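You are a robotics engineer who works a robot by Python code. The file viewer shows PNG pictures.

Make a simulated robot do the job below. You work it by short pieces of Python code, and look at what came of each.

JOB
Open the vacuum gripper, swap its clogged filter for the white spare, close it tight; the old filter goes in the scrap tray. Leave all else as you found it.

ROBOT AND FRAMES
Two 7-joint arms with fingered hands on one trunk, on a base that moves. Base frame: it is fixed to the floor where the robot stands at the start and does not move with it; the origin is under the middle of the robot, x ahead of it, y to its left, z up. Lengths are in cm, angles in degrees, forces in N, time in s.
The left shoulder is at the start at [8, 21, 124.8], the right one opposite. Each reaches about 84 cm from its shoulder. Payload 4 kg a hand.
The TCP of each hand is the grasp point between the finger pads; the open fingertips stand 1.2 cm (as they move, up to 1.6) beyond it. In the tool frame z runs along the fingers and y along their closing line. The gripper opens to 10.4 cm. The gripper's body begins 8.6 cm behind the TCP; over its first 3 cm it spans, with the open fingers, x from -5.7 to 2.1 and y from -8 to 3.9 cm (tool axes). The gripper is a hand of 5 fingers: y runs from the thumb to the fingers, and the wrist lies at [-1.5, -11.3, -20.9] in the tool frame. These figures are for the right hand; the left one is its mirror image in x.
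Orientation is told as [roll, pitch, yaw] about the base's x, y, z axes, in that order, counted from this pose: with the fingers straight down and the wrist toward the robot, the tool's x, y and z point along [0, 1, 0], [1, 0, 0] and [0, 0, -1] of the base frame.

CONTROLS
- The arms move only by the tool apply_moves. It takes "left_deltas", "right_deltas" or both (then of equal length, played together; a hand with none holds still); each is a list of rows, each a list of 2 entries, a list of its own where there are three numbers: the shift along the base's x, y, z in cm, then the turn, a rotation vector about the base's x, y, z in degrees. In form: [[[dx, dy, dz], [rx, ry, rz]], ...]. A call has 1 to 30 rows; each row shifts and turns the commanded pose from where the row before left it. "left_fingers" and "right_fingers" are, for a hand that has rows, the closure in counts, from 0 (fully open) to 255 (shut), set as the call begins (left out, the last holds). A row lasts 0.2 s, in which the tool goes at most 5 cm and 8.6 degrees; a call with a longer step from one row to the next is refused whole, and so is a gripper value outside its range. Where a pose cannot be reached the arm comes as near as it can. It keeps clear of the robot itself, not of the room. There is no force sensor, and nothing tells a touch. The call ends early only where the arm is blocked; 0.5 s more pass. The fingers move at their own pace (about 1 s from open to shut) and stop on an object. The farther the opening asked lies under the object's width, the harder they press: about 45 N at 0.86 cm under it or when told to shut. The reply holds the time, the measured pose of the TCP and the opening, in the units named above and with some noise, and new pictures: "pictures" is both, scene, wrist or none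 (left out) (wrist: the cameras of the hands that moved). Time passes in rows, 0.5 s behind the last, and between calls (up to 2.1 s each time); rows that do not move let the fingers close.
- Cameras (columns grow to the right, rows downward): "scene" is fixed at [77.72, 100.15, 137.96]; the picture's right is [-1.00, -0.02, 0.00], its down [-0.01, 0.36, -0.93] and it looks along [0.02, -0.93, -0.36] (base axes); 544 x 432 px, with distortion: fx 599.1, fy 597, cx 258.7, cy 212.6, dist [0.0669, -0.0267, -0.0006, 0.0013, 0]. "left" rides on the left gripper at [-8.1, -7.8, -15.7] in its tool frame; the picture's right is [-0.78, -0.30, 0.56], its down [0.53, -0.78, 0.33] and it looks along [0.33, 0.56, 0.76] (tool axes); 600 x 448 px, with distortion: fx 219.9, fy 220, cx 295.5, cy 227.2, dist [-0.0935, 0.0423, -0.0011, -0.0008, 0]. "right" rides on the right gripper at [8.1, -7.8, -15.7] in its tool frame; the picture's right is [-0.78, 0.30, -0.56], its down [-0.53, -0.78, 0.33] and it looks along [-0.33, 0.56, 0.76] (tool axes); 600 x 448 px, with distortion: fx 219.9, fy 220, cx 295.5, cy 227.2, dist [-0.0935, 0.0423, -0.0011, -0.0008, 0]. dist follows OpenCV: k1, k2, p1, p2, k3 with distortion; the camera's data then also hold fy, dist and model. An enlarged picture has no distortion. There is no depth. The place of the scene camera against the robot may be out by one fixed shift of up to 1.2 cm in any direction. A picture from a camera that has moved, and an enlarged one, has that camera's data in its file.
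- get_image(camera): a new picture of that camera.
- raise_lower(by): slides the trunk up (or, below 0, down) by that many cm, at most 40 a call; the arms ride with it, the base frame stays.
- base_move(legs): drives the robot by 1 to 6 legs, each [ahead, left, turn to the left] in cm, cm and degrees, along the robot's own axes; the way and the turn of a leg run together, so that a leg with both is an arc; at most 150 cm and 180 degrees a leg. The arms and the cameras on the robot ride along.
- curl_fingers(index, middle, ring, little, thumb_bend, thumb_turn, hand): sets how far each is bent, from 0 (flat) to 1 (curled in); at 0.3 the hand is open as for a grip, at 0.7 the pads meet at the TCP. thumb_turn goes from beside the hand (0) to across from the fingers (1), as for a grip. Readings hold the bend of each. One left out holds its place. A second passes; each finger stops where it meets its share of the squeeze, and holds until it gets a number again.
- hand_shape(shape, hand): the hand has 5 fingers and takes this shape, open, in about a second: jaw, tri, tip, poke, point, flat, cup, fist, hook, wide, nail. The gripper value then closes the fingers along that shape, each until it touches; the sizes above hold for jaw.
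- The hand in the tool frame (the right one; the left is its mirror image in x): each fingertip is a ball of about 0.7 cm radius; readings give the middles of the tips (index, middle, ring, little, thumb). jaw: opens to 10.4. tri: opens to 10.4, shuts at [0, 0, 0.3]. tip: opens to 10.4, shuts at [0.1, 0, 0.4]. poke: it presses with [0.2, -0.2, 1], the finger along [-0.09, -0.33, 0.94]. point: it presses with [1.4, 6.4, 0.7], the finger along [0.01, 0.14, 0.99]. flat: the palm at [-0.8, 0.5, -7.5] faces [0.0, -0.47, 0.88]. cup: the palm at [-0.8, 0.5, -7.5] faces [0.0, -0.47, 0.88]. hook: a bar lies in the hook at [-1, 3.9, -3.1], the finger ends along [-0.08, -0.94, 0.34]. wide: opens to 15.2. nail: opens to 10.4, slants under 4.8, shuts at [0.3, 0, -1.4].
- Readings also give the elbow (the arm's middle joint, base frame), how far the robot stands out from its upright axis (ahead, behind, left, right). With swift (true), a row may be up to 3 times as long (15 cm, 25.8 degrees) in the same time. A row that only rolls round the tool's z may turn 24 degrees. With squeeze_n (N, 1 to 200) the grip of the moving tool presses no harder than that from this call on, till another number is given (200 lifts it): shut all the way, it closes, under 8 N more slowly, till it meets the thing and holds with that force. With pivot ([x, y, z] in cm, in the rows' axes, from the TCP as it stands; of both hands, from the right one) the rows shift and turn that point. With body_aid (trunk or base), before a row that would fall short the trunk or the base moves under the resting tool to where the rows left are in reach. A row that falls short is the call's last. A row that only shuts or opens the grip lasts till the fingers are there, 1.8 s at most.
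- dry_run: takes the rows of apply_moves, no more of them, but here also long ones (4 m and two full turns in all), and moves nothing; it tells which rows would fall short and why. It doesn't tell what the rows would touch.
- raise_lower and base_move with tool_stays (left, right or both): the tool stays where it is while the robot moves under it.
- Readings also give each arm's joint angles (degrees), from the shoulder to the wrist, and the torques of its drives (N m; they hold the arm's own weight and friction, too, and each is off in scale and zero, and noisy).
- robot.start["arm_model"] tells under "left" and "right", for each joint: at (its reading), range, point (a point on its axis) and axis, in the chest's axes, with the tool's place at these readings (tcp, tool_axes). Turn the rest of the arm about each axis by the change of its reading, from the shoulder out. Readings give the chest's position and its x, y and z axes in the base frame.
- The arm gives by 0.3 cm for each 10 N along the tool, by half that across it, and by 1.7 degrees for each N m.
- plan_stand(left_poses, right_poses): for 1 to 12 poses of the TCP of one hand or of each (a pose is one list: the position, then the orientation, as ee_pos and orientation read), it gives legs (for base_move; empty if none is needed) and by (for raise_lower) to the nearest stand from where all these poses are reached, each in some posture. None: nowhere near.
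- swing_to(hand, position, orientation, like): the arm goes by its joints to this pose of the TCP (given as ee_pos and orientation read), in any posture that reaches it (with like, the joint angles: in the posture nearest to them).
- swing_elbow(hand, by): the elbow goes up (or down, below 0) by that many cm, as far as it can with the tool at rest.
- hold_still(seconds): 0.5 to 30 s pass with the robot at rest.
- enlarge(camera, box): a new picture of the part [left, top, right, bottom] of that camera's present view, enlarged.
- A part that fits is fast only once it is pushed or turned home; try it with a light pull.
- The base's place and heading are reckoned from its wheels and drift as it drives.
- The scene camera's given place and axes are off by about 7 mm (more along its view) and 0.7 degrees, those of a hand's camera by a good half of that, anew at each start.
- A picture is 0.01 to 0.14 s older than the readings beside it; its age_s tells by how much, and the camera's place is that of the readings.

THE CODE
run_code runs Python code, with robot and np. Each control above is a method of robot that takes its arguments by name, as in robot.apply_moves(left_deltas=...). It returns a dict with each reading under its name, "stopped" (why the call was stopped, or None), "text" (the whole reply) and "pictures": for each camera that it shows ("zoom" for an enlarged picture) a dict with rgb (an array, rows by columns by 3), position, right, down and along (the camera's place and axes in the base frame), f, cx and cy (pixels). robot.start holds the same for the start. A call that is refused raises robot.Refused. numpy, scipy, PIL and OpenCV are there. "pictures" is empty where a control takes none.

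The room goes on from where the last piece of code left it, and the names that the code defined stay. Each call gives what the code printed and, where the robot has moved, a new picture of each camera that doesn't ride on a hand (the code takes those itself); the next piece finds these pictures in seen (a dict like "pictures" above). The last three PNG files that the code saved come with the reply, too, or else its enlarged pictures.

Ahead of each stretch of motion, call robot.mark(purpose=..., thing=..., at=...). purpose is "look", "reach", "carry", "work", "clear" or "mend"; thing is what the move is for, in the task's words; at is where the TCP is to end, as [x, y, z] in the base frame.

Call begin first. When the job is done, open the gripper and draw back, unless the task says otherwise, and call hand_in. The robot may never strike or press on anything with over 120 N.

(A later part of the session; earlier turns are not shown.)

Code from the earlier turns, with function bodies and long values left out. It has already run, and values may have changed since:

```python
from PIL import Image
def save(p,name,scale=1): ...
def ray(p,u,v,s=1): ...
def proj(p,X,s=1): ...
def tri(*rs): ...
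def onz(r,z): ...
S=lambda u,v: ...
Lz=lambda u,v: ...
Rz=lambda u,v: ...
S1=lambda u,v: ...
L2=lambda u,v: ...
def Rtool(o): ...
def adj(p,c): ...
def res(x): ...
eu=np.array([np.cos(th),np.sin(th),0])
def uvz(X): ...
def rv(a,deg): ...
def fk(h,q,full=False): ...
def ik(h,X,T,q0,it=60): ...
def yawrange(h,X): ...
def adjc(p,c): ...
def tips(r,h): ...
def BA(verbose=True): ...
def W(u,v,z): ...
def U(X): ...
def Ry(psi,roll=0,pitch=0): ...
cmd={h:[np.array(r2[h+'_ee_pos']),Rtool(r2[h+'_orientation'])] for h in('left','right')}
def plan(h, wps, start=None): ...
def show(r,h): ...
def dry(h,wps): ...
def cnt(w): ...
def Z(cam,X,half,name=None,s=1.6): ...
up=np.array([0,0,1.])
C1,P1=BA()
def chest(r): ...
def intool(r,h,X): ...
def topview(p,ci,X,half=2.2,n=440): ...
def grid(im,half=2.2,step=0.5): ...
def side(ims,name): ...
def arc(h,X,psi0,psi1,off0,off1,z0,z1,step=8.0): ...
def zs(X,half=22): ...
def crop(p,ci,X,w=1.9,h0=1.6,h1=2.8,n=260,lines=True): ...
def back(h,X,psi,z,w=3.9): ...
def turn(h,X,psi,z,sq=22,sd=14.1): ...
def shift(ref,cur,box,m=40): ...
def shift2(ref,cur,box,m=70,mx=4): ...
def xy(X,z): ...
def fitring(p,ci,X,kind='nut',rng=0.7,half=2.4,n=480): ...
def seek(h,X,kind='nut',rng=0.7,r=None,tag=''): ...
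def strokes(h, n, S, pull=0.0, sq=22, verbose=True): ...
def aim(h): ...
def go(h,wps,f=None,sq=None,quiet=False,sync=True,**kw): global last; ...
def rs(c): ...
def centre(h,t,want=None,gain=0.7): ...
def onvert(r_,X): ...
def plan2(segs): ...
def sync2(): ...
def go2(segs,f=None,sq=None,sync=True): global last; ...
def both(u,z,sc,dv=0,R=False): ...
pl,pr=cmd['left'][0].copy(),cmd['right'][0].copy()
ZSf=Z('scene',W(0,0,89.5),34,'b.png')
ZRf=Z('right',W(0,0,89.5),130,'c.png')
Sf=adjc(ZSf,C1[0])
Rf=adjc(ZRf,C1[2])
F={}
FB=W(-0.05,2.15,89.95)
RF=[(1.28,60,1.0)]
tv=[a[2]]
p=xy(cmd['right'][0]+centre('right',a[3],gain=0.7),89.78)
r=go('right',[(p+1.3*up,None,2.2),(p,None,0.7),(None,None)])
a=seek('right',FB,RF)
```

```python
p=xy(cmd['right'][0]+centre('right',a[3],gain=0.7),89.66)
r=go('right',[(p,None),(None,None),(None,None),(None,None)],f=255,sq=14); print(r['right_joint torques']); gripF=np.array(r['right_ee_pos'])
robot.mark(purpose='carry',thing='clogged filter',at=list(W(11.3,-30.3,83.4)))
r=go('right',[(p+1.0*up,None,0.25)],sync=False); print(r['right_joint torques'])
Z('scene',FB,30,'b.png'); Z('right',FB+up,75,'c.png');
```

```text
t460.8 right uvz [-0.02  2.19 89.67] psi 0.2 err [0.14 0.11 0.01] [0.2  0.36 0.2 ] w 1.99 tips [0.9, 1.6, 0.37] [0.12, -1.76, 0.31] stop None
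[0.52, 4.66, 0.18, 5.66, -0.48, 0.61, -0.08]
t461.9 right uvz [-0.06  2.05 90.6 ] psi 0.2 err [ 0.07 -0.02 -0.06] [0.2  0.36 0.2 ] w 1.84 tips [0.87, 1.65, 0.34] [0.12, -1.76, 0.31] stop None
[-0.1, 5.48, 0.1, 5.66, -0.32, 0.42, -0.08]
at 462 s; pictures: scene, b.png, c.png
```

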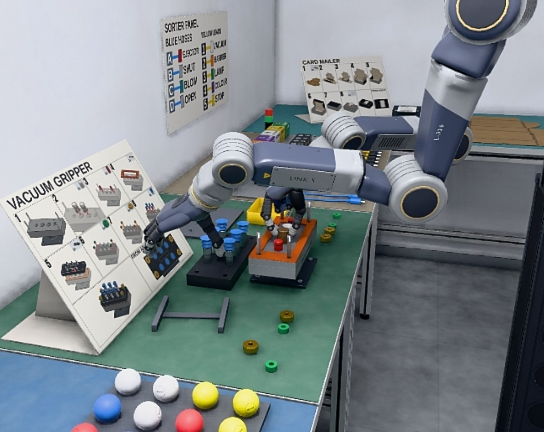

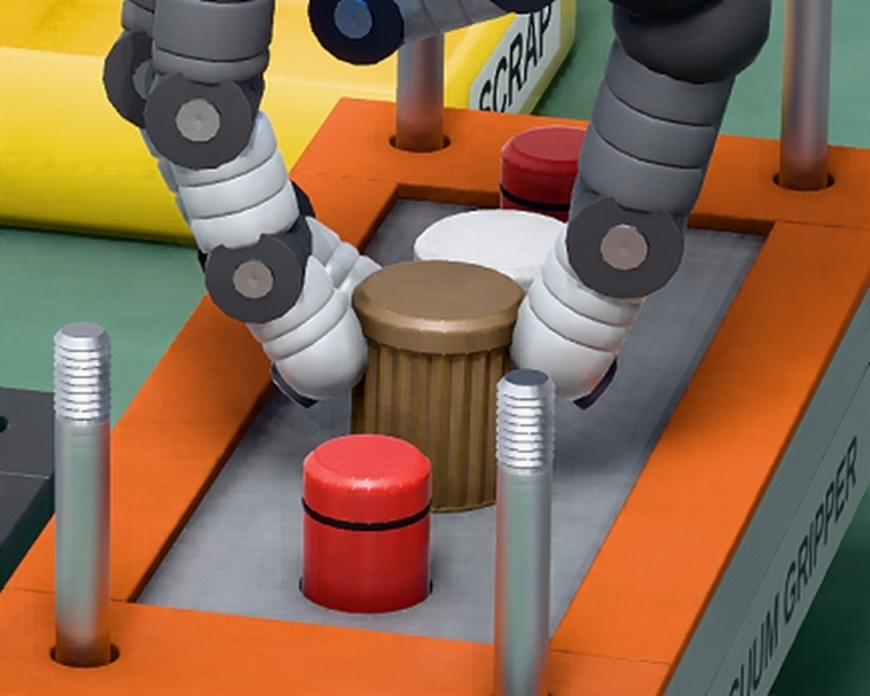

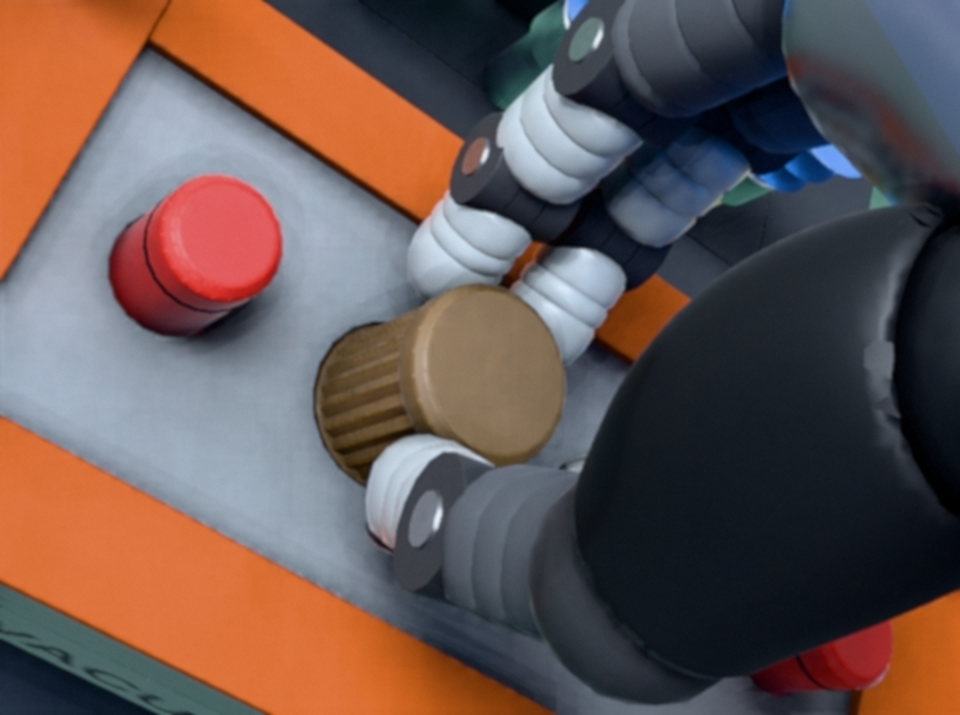

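```python
TR=W(11.3,-30.2,83.5)
r=go('right',[(p+2.5*up,None,0.75),(p+6.5*up,None,2),(W(2,-3,98),None,3),(W(7,-17,97),None,4),(W(11,-28,91.5),None,4),(TR+3*up,None,2.8),(None,None)],sync=False)
Rw=robot.get_image(camera='right')['pictures']['right']; save(Rw,'a.png',1.6); Z('scene',TR,40,'b.png'); ZSe=Z('scene',W(0,1,88.5),22,'c.png')
```

```text
t465.8 right uvz [ 11.22 -30.05  86.42] psi 0.2 err [-0.04  0.17 -0.08] [0.2  0.36 0.2 ] w 1.8 tips [0.86, 1.49, 0.38] [0.12, -1.76, 0.31] stop None
at 466 s; pictures: scene, a.png, b.png, c.png
```

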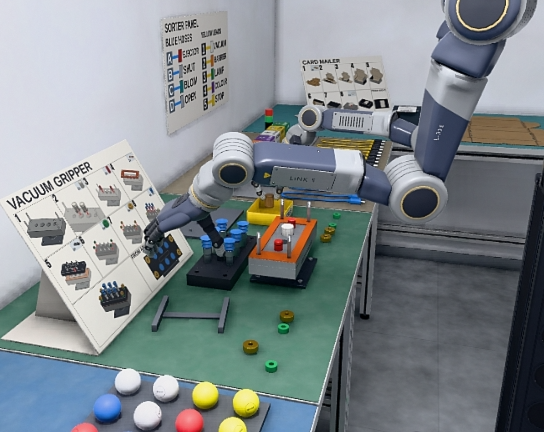

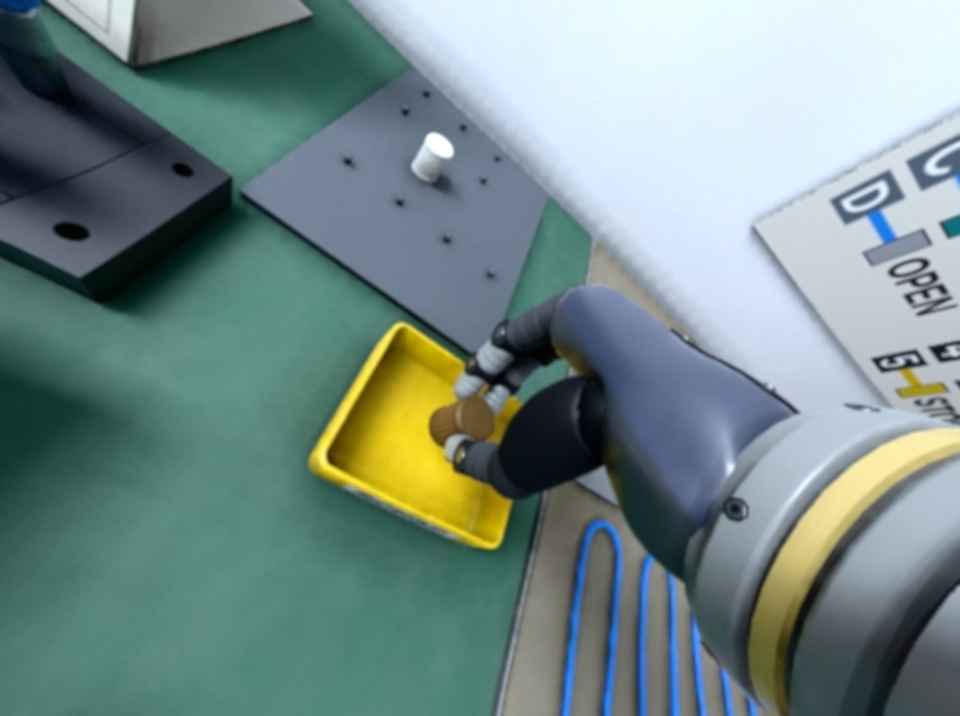

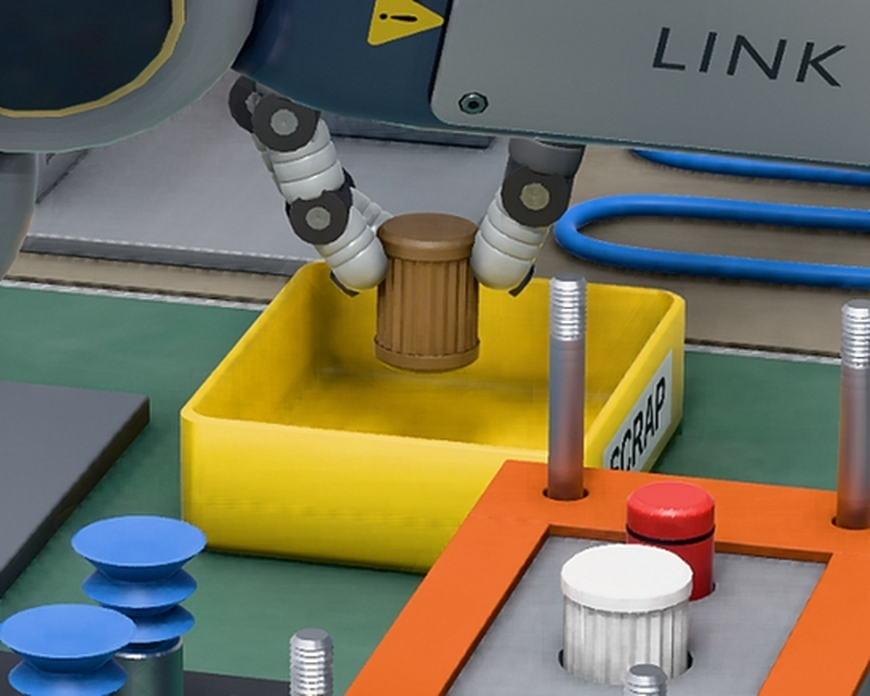

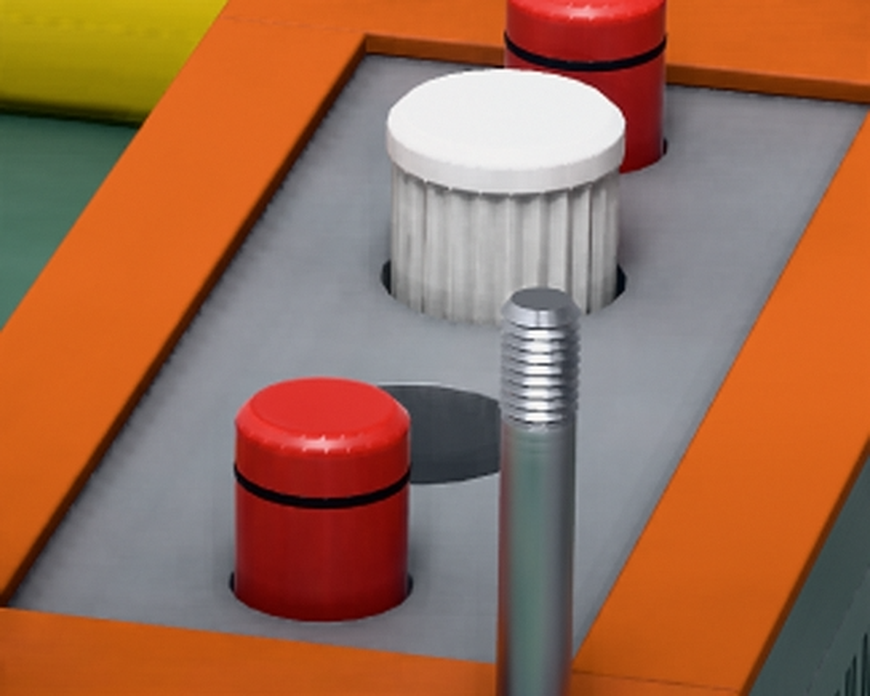

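```python
r=go('right',[(xy(TR,84.2),None,1.2),(xy(TR,83.42),None,0.4)])
robot.mark(purpose='clear',thing='clogged filter',at=list(xy(TR,90)))
r=go('right',[(None,None)],f=cnt(3.9)); Z('right',TR,70,'a.png')
SP=P1['spare'].copy()
robot.mark(purpose='reach',thing='white spare filter',at=list(SP-0.3*up))
r=go('right',[(xy(TR,87),None,2.5),(W(20,-26,96),None,4.5),(xy(SP,102)-1.5*eu,None,4.5)])
Rw=robot.get_image(camera='right')['pictures']['right']; save(Rw,'b.png',1.6); print(r['right_joint angles'],r['right_elbow'],r['left_elbow'],r['chest position'])
```

```text
t467.0 right uvz [ 11.33 -30.35  83.41] psi 0.2 err [-0.01 -0.15 -0.01] [0.2  0.36 0.2 ] w 1.82 tips [0.86, 1.49, 0.38] [0.12, -1.76, 0.31] stop None
t468.5 right uvz [ 11.29 -30.15  83.31] psi 0.2 err [-0.    0.05 -0.11] [0.2  0.36 0.2 ] w 3.98 tips [0.93, 2.63, 0.36] [0.03, -2.84, 0.31] stop None
   resync [ 0.02  0.06 -0.03]
t470.9 right uvz [ 31.8  -19.23 102.23] psi 0.3 err [0.04 0.06 0.23] [0.24 0.14 0.3 ] w 4.05 tips [0.93, 2.63, 0.36] [0.03, -2.84, 0.31] stop None
[5.9, 57.8, -17.5, 39.8, 11.4, -59.4, 6.0] [59.65, -40.46, 118.14] [53.87, 4.08, 106.99] [34.6, -8.96, 135.85]
at 471 s; pictures: scene, a.png, b.png
```

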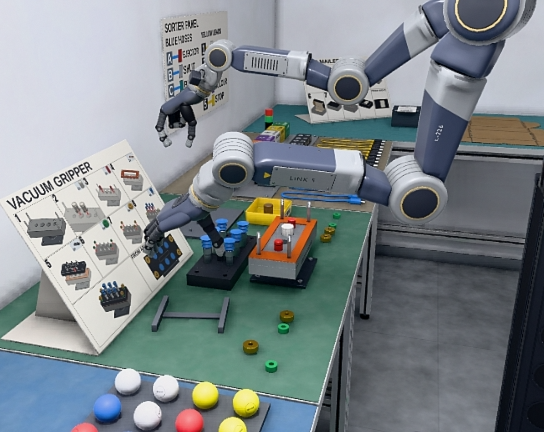

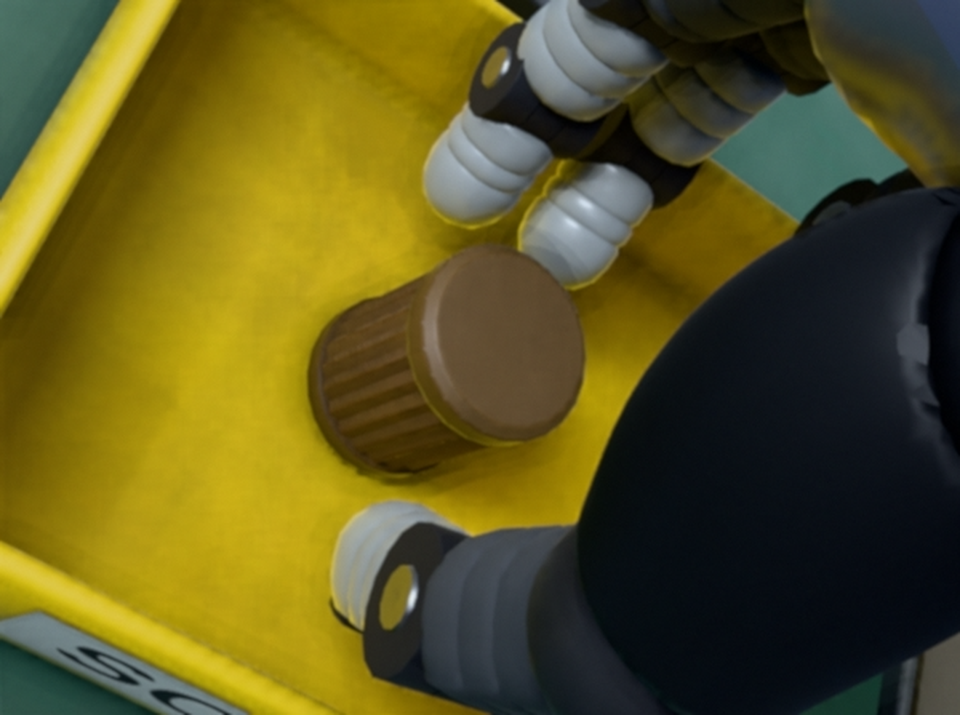

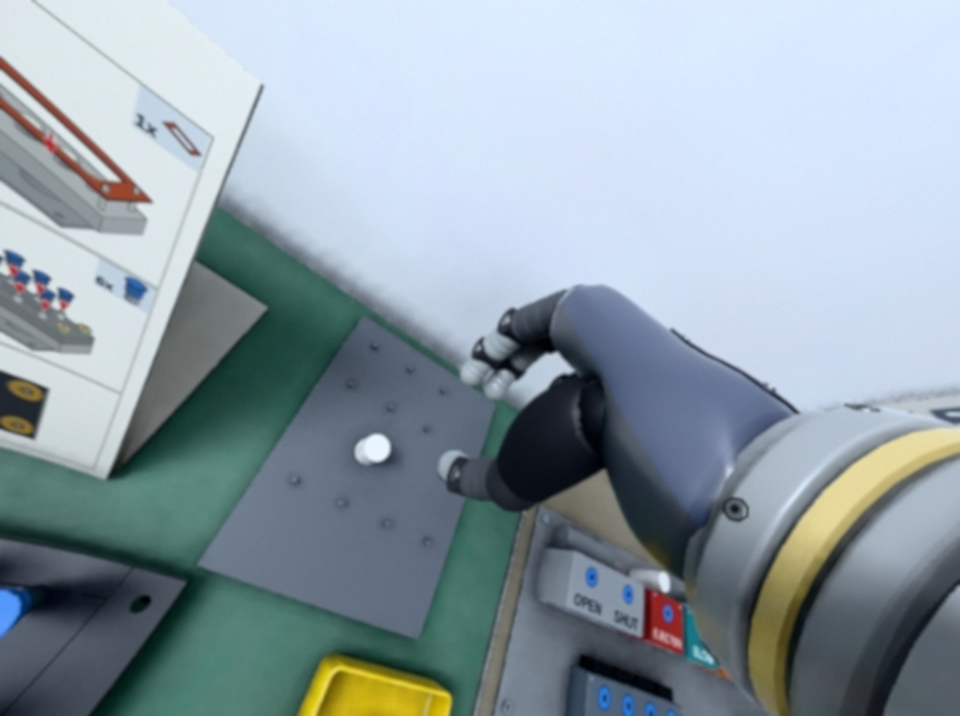

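```python
r=robot.raise_lower(by=-14,tool_stays='left'); last=r; print(r['stopped'])
cmd['right'][0]=cmd['right'][0]-14*up; sync2(); show(r,'left'); show(r,'right'); print(r['left_elbow'],r['right_elbow'],r['chest position'])
a=seek('right',SP,RF,rng=1.0); tv=[a[2]]; side(tv,'a.png'); Z('right',SP,75,'b.png')
dry('right',[(xy(SP,86),None),(xy(SP,83.7),None)])
```

```text
None
  resync left [-0.11 -0.1  -0.03]
  resync right [0.05 0.13 0.19]
t473.5 left uvz [13.43 20.76 93.16] psi 0.0 err [-0.11 -0.09  0.19] [0. 0. 0.] w 11.17 tips [-0.55, 6.19, 0.14] [0.02, -6.31, 0.07] stop None
t473.5 right uvz [ 31.74 -19.15  88.25] psi 0.3 err [-0.05  0.02  0.06] [0.22 0.05 0.3 ] w 4.05 tips [0.93, 2.63, 0.36] [0.03, -2.84, 0.31] stop None
[59.32, 1.82, 95.67] [59.3, -40.38, 104.76] [34.62, -9.04, 122.27]
   seen uvz [ 33.02 -19.54  84.06] phase 0 score 0.78 in tool [-0.41  1.28  4.18]
2 every row is in reach
right fingertips at the last pose, as now bent (base frame): [[104.6, -45.9, 83.3], [104.2, -47.7, 83.3], [100.6, -48.4, 89.2], [100.2, -49.5, 89.9], [99.1, -45.5, 83.4]]
at 473 s; pictures: scene, a.png, b.png
```

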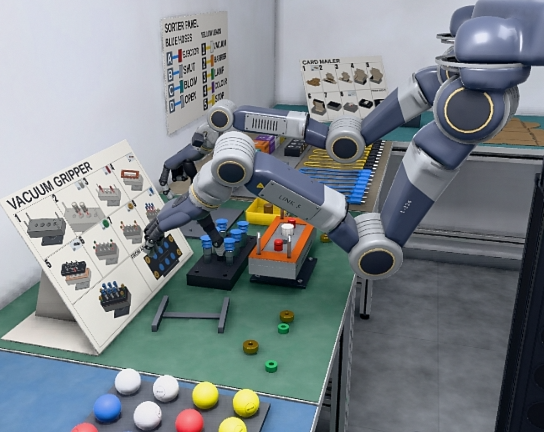

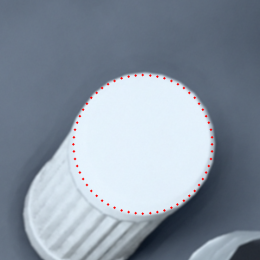

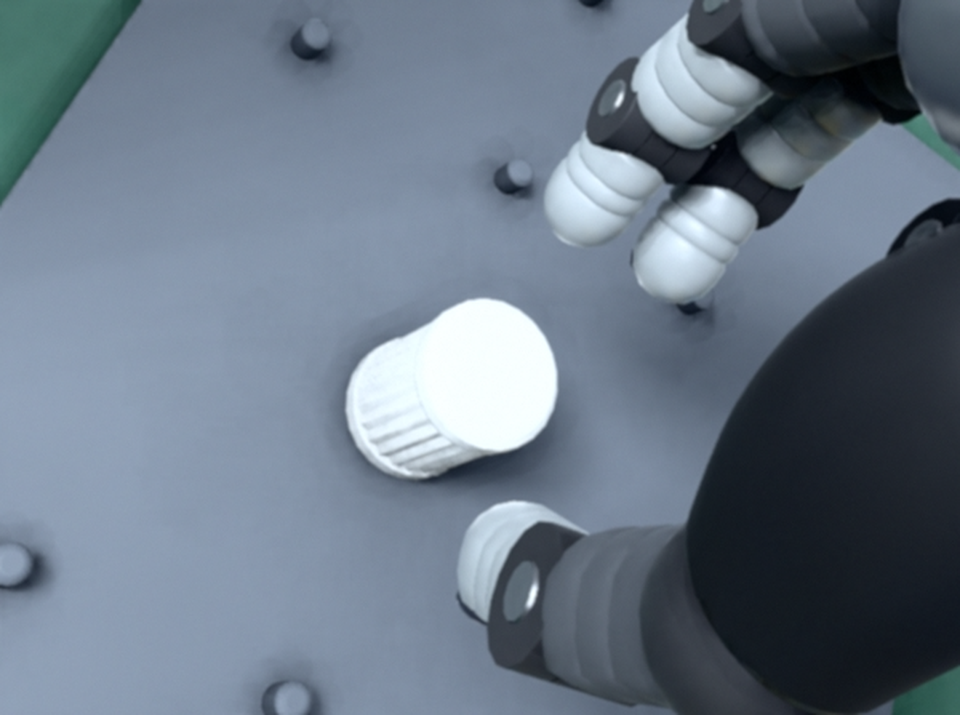

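```python
cmd['right'][1]=Rtool(last['right_orientation'])
p=xy(cmd['right'][0]+centre('right',a[3],gain=0.95),83.75)
r=go('right',[(p+2.2*up,Ry(0),2.2),(p,None,0.9),(None,None)])
a=seek('right',SP,RF); tv=[a[2]]; side(tv,'a.png'); Z('right',SP,60,'b.png');
```

```text
t475.2 right uvz [ 32.92 -19.52  83.84] psi 0.3 err [-0.1   0.02  0.09] [0.24 0.14 0.3 ] w 4.05 tips [0.93, 2.63, 0.36] [0.03, -2.84, 0.31] stop None
   seen uvz [ 33.07 -19.63  84.06] phase 0 score 0.82 in tool [-0.11  0.15 -0.22]
at 475 s; pictures: scene, a.png, b.png
```

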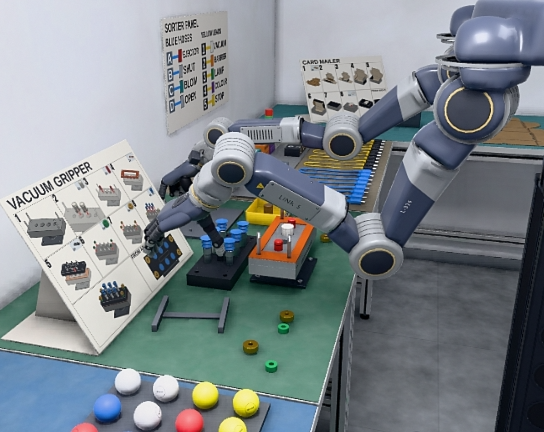

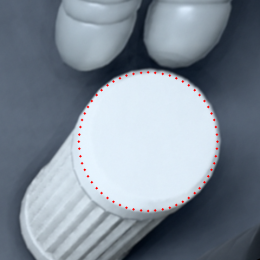

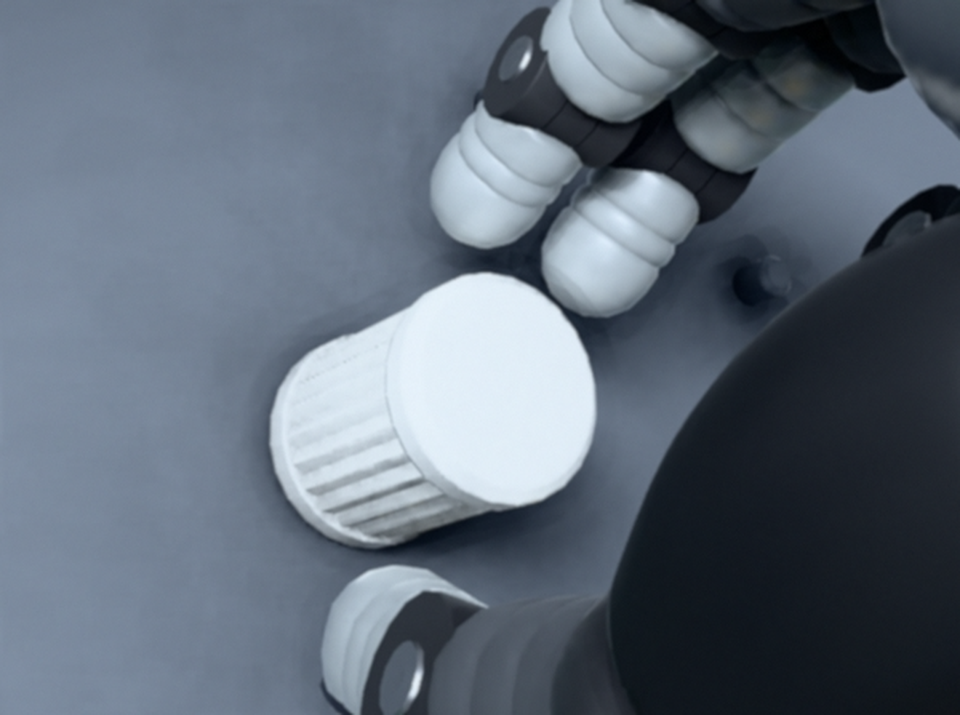

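```python
p=xy(cmd['right'][0]+centre('right',a[3],gain=0.7),83.68)
r=go('right',[(p,None)],sync=False)
r=go('right',[(None,None)],f=255,sq=12,sync=False)
robot.mark(purpose='carry',thing='white spare filter',at=list(xy(FB,89.7)))
r=go('right',[(p+0.8*up,None,0.4),(p+1.6*up,None,0.8)],sync=False)
z1=Z('right',np.array(r['right_ee_pos'])-up,60,'a.png'); print(r['right_fingertips'])
assert r['right_grip_width']>1.5
r=robot.raise_lower(by=14,tool_stays='left'); last=r; print(r['stopped'])
cmd['right'][0]=cmd['right'][0]+14*up; sync2(); show(r,'left'); show(r,'right')
z2=Z('right',np.array(r['right_ee_pos'])-up,60,'b.png'); Z('scene',np.array(r['right_ee_pos'])-up,22,'c.png');
```

```text
t475.7 right uvz [ 32.98 -19.55  83.84] psi 0.3 err [-0.13  0.05  0.16] [0.22 0.05 0.3 ] w 4.05 tips [0.93, 2.63, 0.36] [0.03, -2.84, 0.31] stop None
t477.2 right uvz [ 32.98 -19.55  83.86] psi 0.3 err [-0.13  0.06  0.18] [0.22 0.05 0.3 ] w 1.88 tips [0.94, 1.69, 0.39] [0.02, -1.75, 0.32] stop None
t478.5 right uvz [ 33.32 -19.43  85.31] psi -0.3 err [0.23 0.09 0.03] [ 0.15  0.17 -0.3 ] w 1.82 tips [0.88, 1.59, 0.41] [0.02, -1.75, 0.32] stop None
[[0.88, 1.59, 0.41], [-0.71, 1.35, 0.43], [-2.49, -0.52, -6.5], [-3.7, -0.47, -7.02], [0.02, -1.75, 0.32]]
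None
  resync right [0.02 0.03 0.12]
t481.2 left uvz [13.56 20.91 92.96] psi -0.1 err [ 0.05  0.02 -0.01] [ 0.02  0.1  -0.1 ] w 11.17 tips [-0.55, 6.19, 0.14] [0.02, -6.31, 0.07] stop None
t481.2 right uvz [ 33.15 -19.43  99.26] psi -0.3 err [ 0.04  0.09 -0.14] [ 0.15  0.17 -0.3 ] w 1.82 tips [0.88, 1.59, 0.41] [0.02, -1.75, 0.32] stop None
at 481 s; pictures: scene, a.png, b.png, c.png
```

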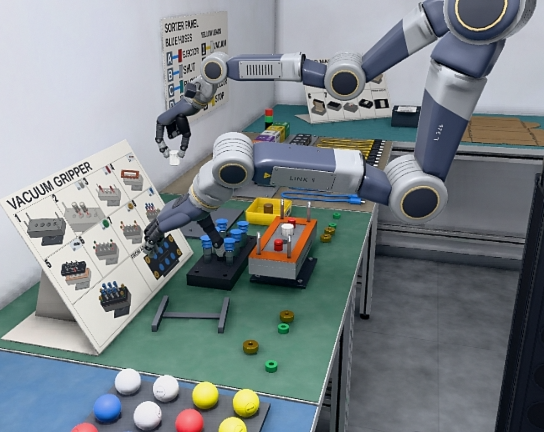

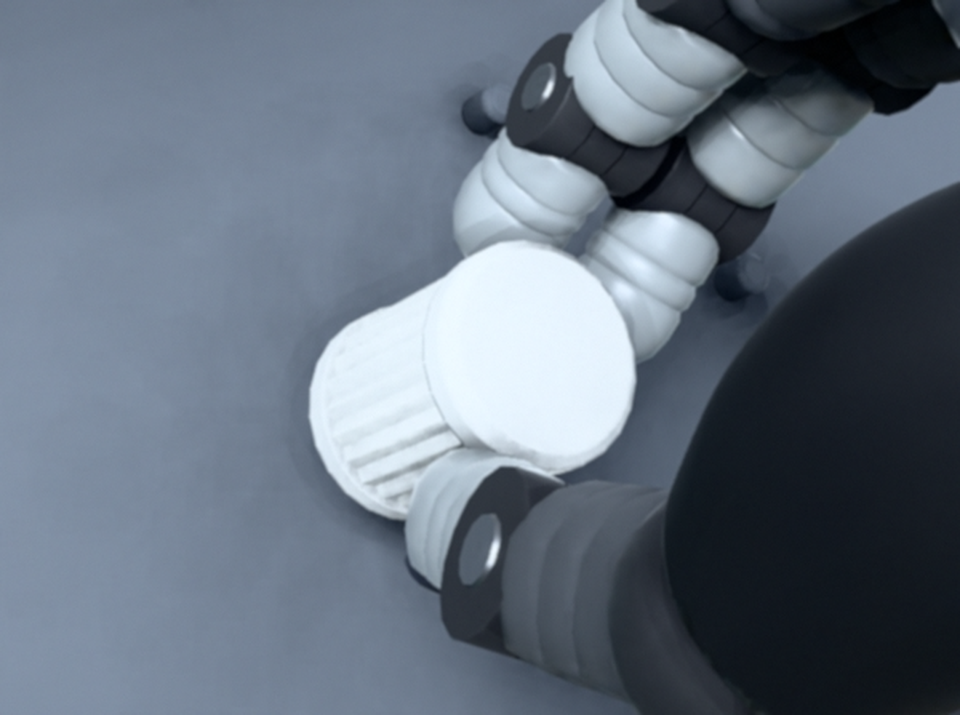

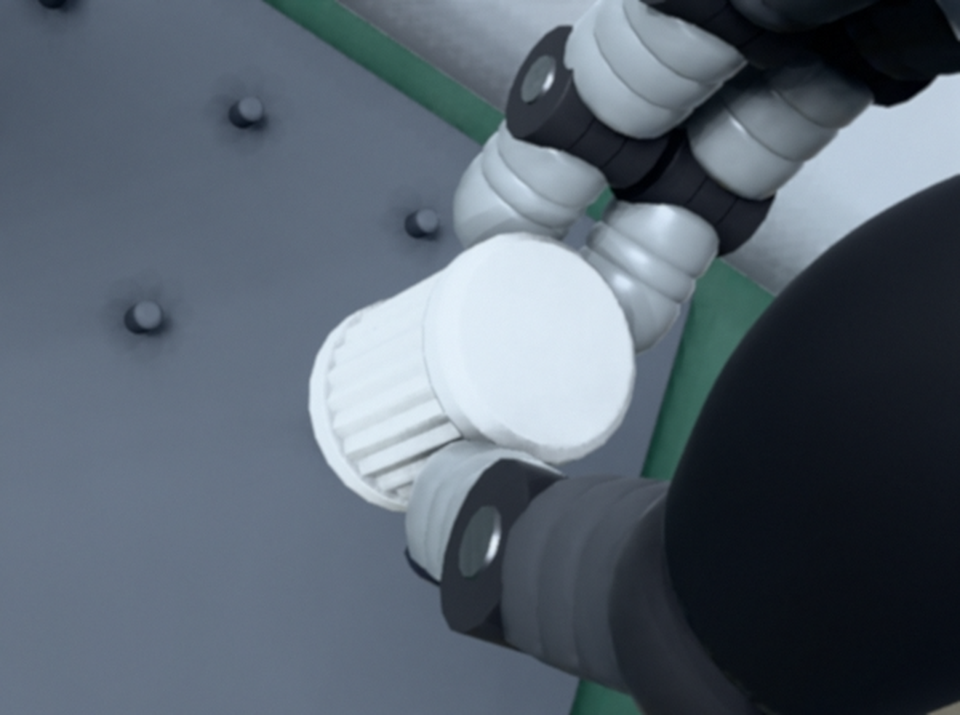

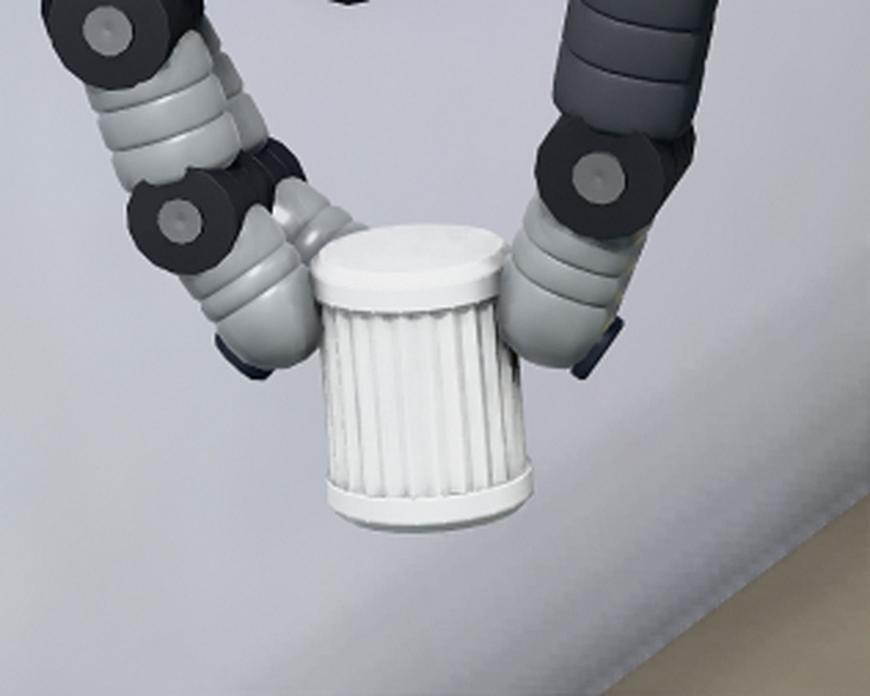

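```python
cmd['right'][1]=Rtool(last['right_orientation'])
r=go('right',[(W(20,-15,99),Ry(0),4),(W(4,-2,98),None,4),(W(0,2.1,95.5),None,2.5),(W(-0.05,2.15,92.3),None,1.6),(None,None)])
zr=Z('right',W(0,2.1,89.5),55,'a.png'); zsn=Z('scene',W(0,2.1,90),20,'b.png')
B=fitring(zr,2,W(-0.05,2.1,88.04),[(1.33,60,1.0)],rng=0.5); zt=r['right_ee_pos'][2]+0.22
Tp=fitring(zr,2,xy(r['right_ee_pos'],zt-0.1),RF,rng=0.5); Bt=fitring(zr,2,xy(r['right_ee_pos'],zt-3.25),RF,rng=0.5)
for n,q in(('bore',B),('top',Tp),('foot',Bt)): print(n,U(q[0]),q[2])
side([B[3],Tp[3],Bt[3]],'c.png')
```

```text
t485.3 right uvz [ 0.07  2.27 92.23] psi 0.2 err [ 0.15  0.08 -0.07] [0.02 0.1  0.2 ] w 1.77 tips [0.88, 1.59, 0.41] [0.02, -1.75, 0.32] stop None
bore [-0.19  2.23 88.04] 0.5477240917959296
top [-0.1   2.49 92.35] 0.7243652609060522
foot [-0.13  2.53 89.2 ] 0.5039216918739126
at 485 s; pictures: scene, a.png, b.png, c.png
```

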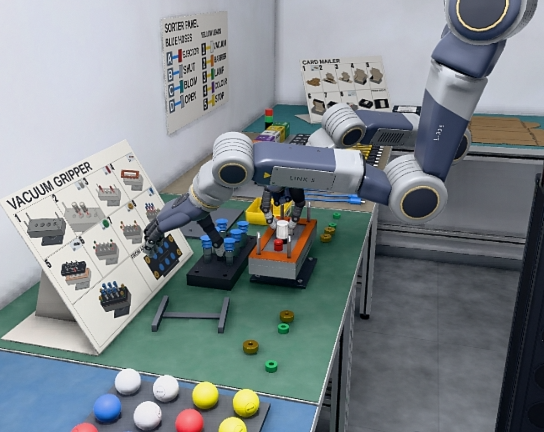

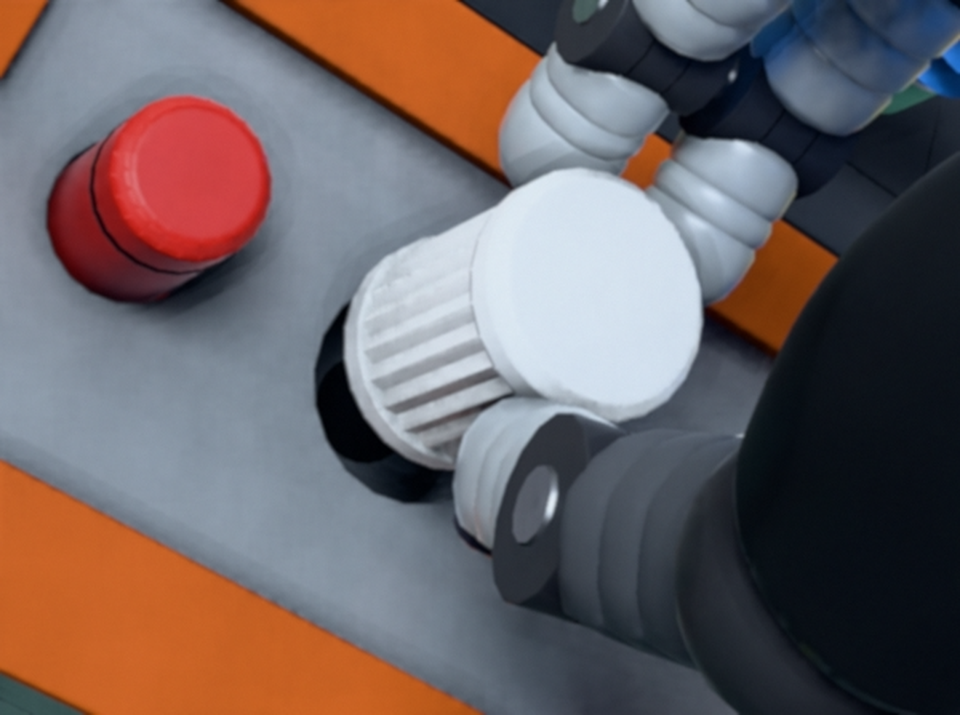

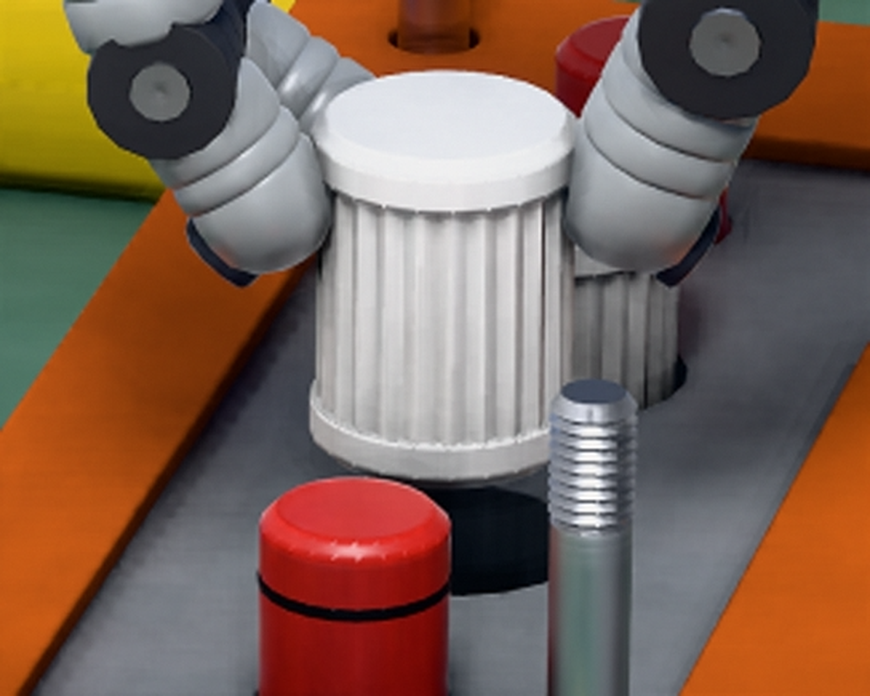

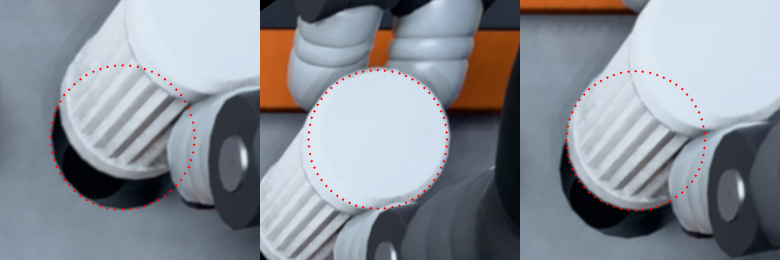

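```python
bore_s=onz(ray(Sf,408,377,1.6),89.95); print('old filter axis by scene',U(bore_s),proj(adjc(zsn,C1[0]),xy(bore_s,89.3),1.6))
p=xy(cmd['right'][0]+(B[0]-Bt[0])*np.array([1,1,0])*0.9,91.52)
r=go('right',[(p,None,0.45),(None,None)],sync=False)
def filt():
    zr=Z('right',W(0,2.1,89),55,'a.png'); zsn=Z('scene',W(0,2.1,89.5),20,'b.png'); r=last
    B=fitring(zr,2,W(-0.05,2.1,88.04),[(1.33,60,1.0)],rng=0.4); zt=r['right_ee_pos'][2]+0.22
    Tp=fitring(zr,2,xy(r['right_ee_pos'],zt-0.1),RF,rng=0.5); Bt=fitring(zr,2,xy(r['right_ee_pos'],zt-3.25),RF,rng=0.5)
    E=fitring(zr,2,W(-0.05,6.1,89.9),[(0.9,60,1.0)],rng=0.5)
    for n,q in(('bore',B),('top',Tp),('foot',Bt),('ejector',E)): print(n,U(q[0]),q[2])
    side([B[3],Tp[3],Bt[3]],'c.png'); print(proj(adjc(zsn,C1[0]),xy(bore_s,88.3),1.6)); return B,Tp,Bt
print('ejector before',U(fitring(zr,2,W(-0.05,6.1,89.9),[(0.9,60,1.0)],rng=0.5)[0]))
B,Tp,Bt=filt()
```

```text
old filter axis by scene [ 0.07  1.95 89.95] [[452.29 414.33]]
t486.3 right uvz [-0.06  2.03 91.43] psi 0.2 err [ 0.08  0.13 -0.09] [0.02 0.1  0.2 ] w 1.73 tips [0.88, 1.59, 0.41] [0.02, -1.75, 0.32] stop None
ejector before [-0.16  6.21 89.9 ]
bore [-0.22  2.15 88.04] 0.5387104464291014
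top [-0.18  2.15 91.55] 0.7599392812646113
foot [-0.39  2.33 88.4 ] 0.5306359381386692
ejector [-0.19  6.12 89.9 ] 0.9035152169072007
[[450.69 465.54]]
at 486 s; pictures: scene, a.png, b.png, c.png
```

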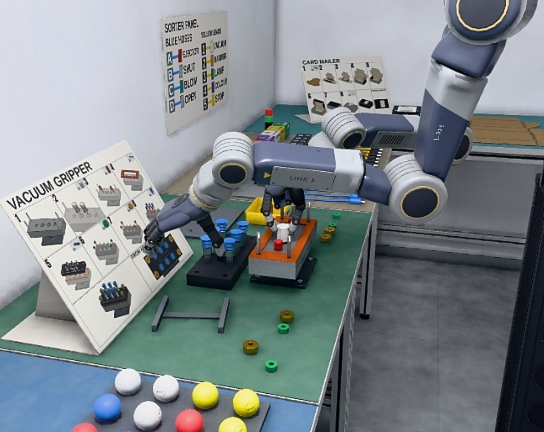

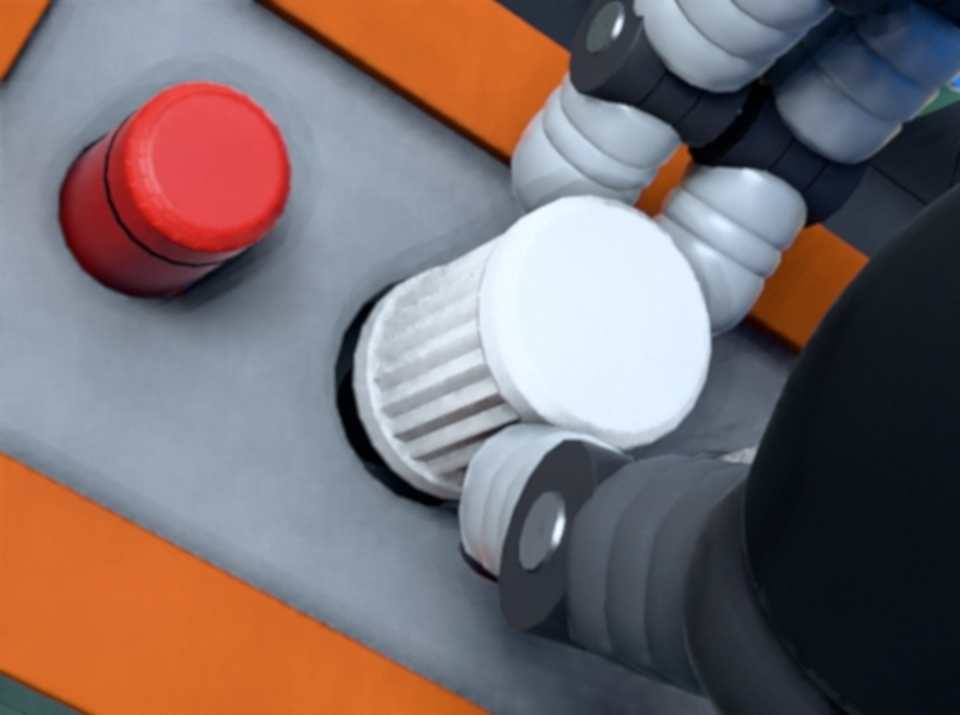

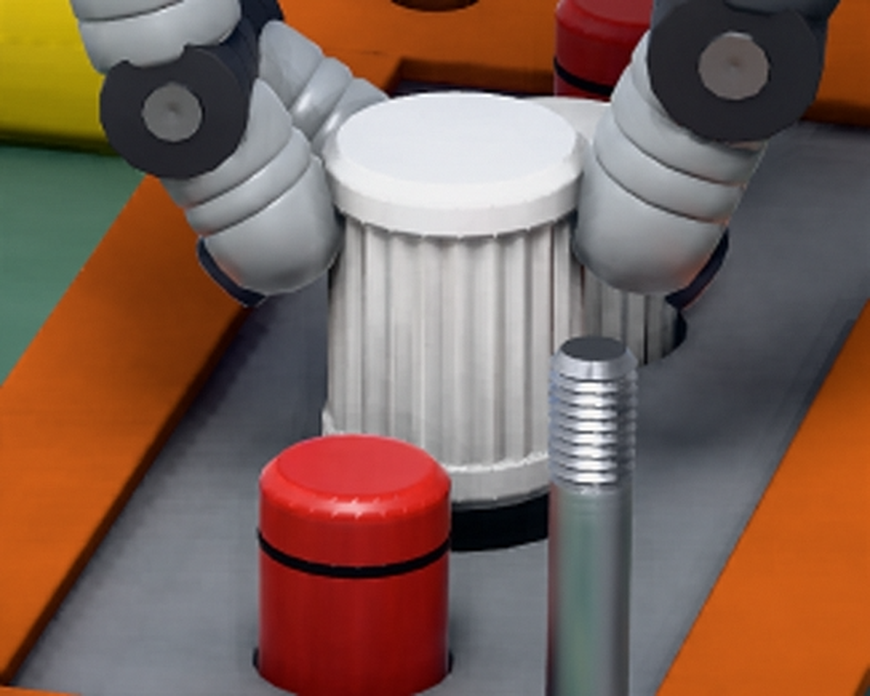

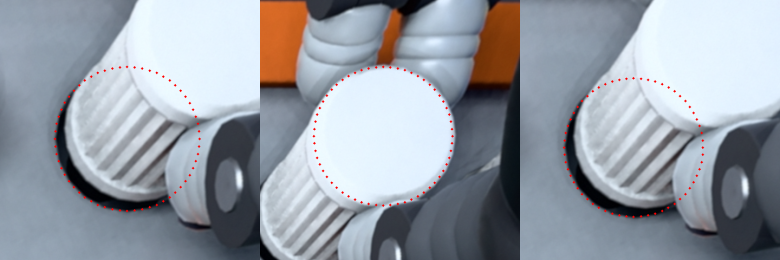

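```python
robot.mark(purpose='work',thing='white spare filter',at=list(xy(FB,89.7)))
p=cmd['right'][0].copy()
r=go('right',[(xy(p,90.7),None,0.21)],sync=False); print(r['right_joint torques'])
if r['right_ee_pos'][2]<90.85:
    r=go('right',[(xy(p,89.5),None,0.3)],sync=False); print(r['right_joint torques'])
Z('right',W(0,2.1,89),55,'a.png'); Z('scene',W(0,1,89.5),22,'b.png');
```

```text
t487.5 right uvz [ 0.07  1.91 90.64] psi 0.2 err [ 0.18 -0.01 -0.06] [0.02 0.1  0.2 ] w 1.73 tips [0.88, 1.59, 0.41] [0.02, -1.75, 0.32] stop None
[0.13, 4.93, 0.21, 5.36, -0.51, 0.7, -0.01]
t488.7 right uvz [ 0.04  1.98 89.62] psi 0.2 err [0.17 0.06 0.12] [0.  0.  0.2] w 1.75 tips [0.76, 1.56, 0.32] [0.02, -1.75, 0.32] stop None
[-0.03, 4.39, -0.26, 4.54, -0.05, 0.48, -0.07]
at 489 s; pictures: scene, a.png, b.png
```

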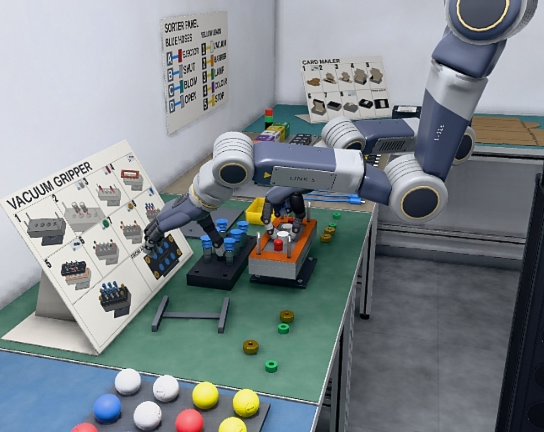

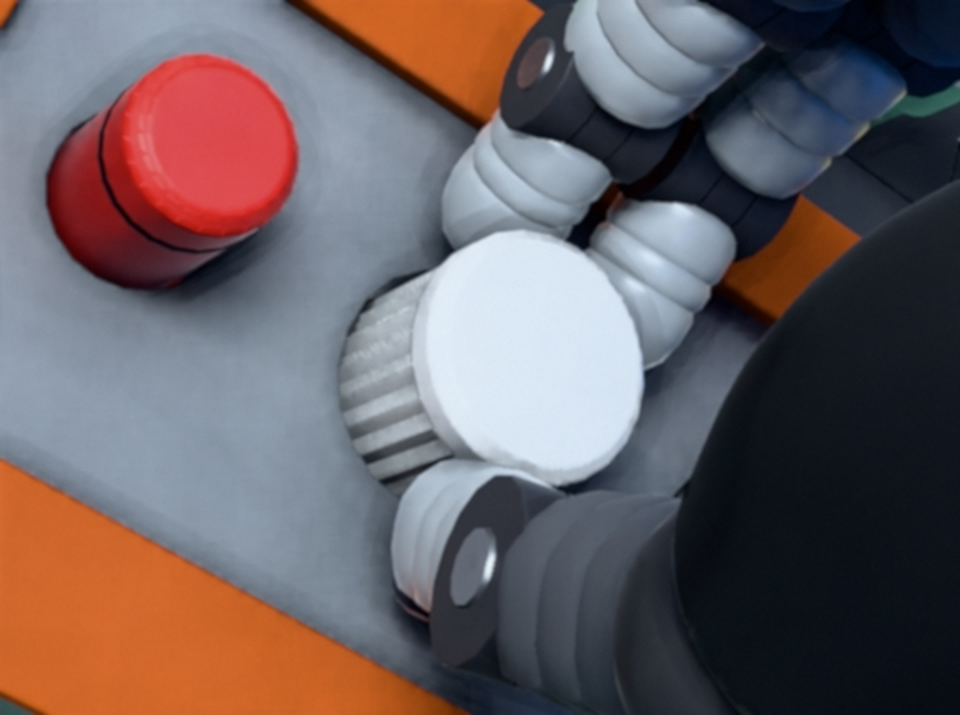

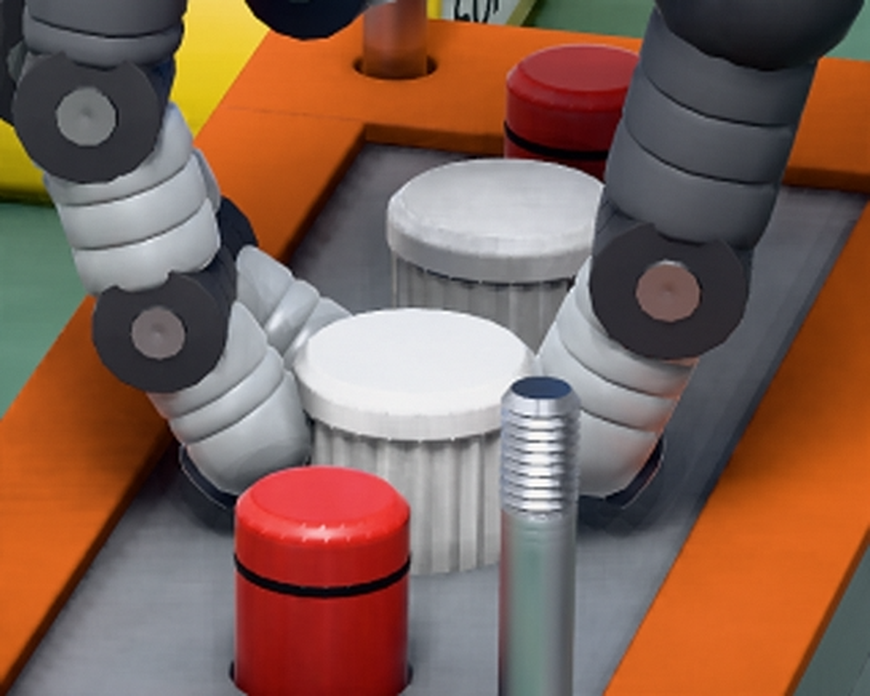

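```python
robot.mark(purpose='clear',thing='white spare filter',at=list(W(3,-4,97.5)))
p=cmd['right'][0].copy()
r=go('right',[(xy(p,89.7),None),(None,None),(xy(p,92),None,1.2),(W(0.5,1.5,96),None,3),(W(7,-6,98),None,4)],f=cnt(3.6))
z2=Z('scene',W(0,0,89.5),34,'a.png')
A1=np.asarray(ZSf['rgb']).astype(np.uint8);A2=np.asarray(z2['rgb']).astype(np.uint8)
Image.fromarray(np.hstack([A1[130:400,150:380],A2[130:400,150:380],(A1//2+A2//2)[130:400,150:380]])).resize((1380,540),Image.LANCZOS).save('b.png')
```

```text
t491.7 right uvz [ 6.92 -5.93 97.82] psi 0.2 err [-0.06  0.09 -0.18] [0.02 0.1  0.2 ] w 3.53 tips [0.9, 2.47, 0.39] [-0.1, -2.63, 0.32] stop None
at 492 s; pictures: scene, a.png, b.png
```

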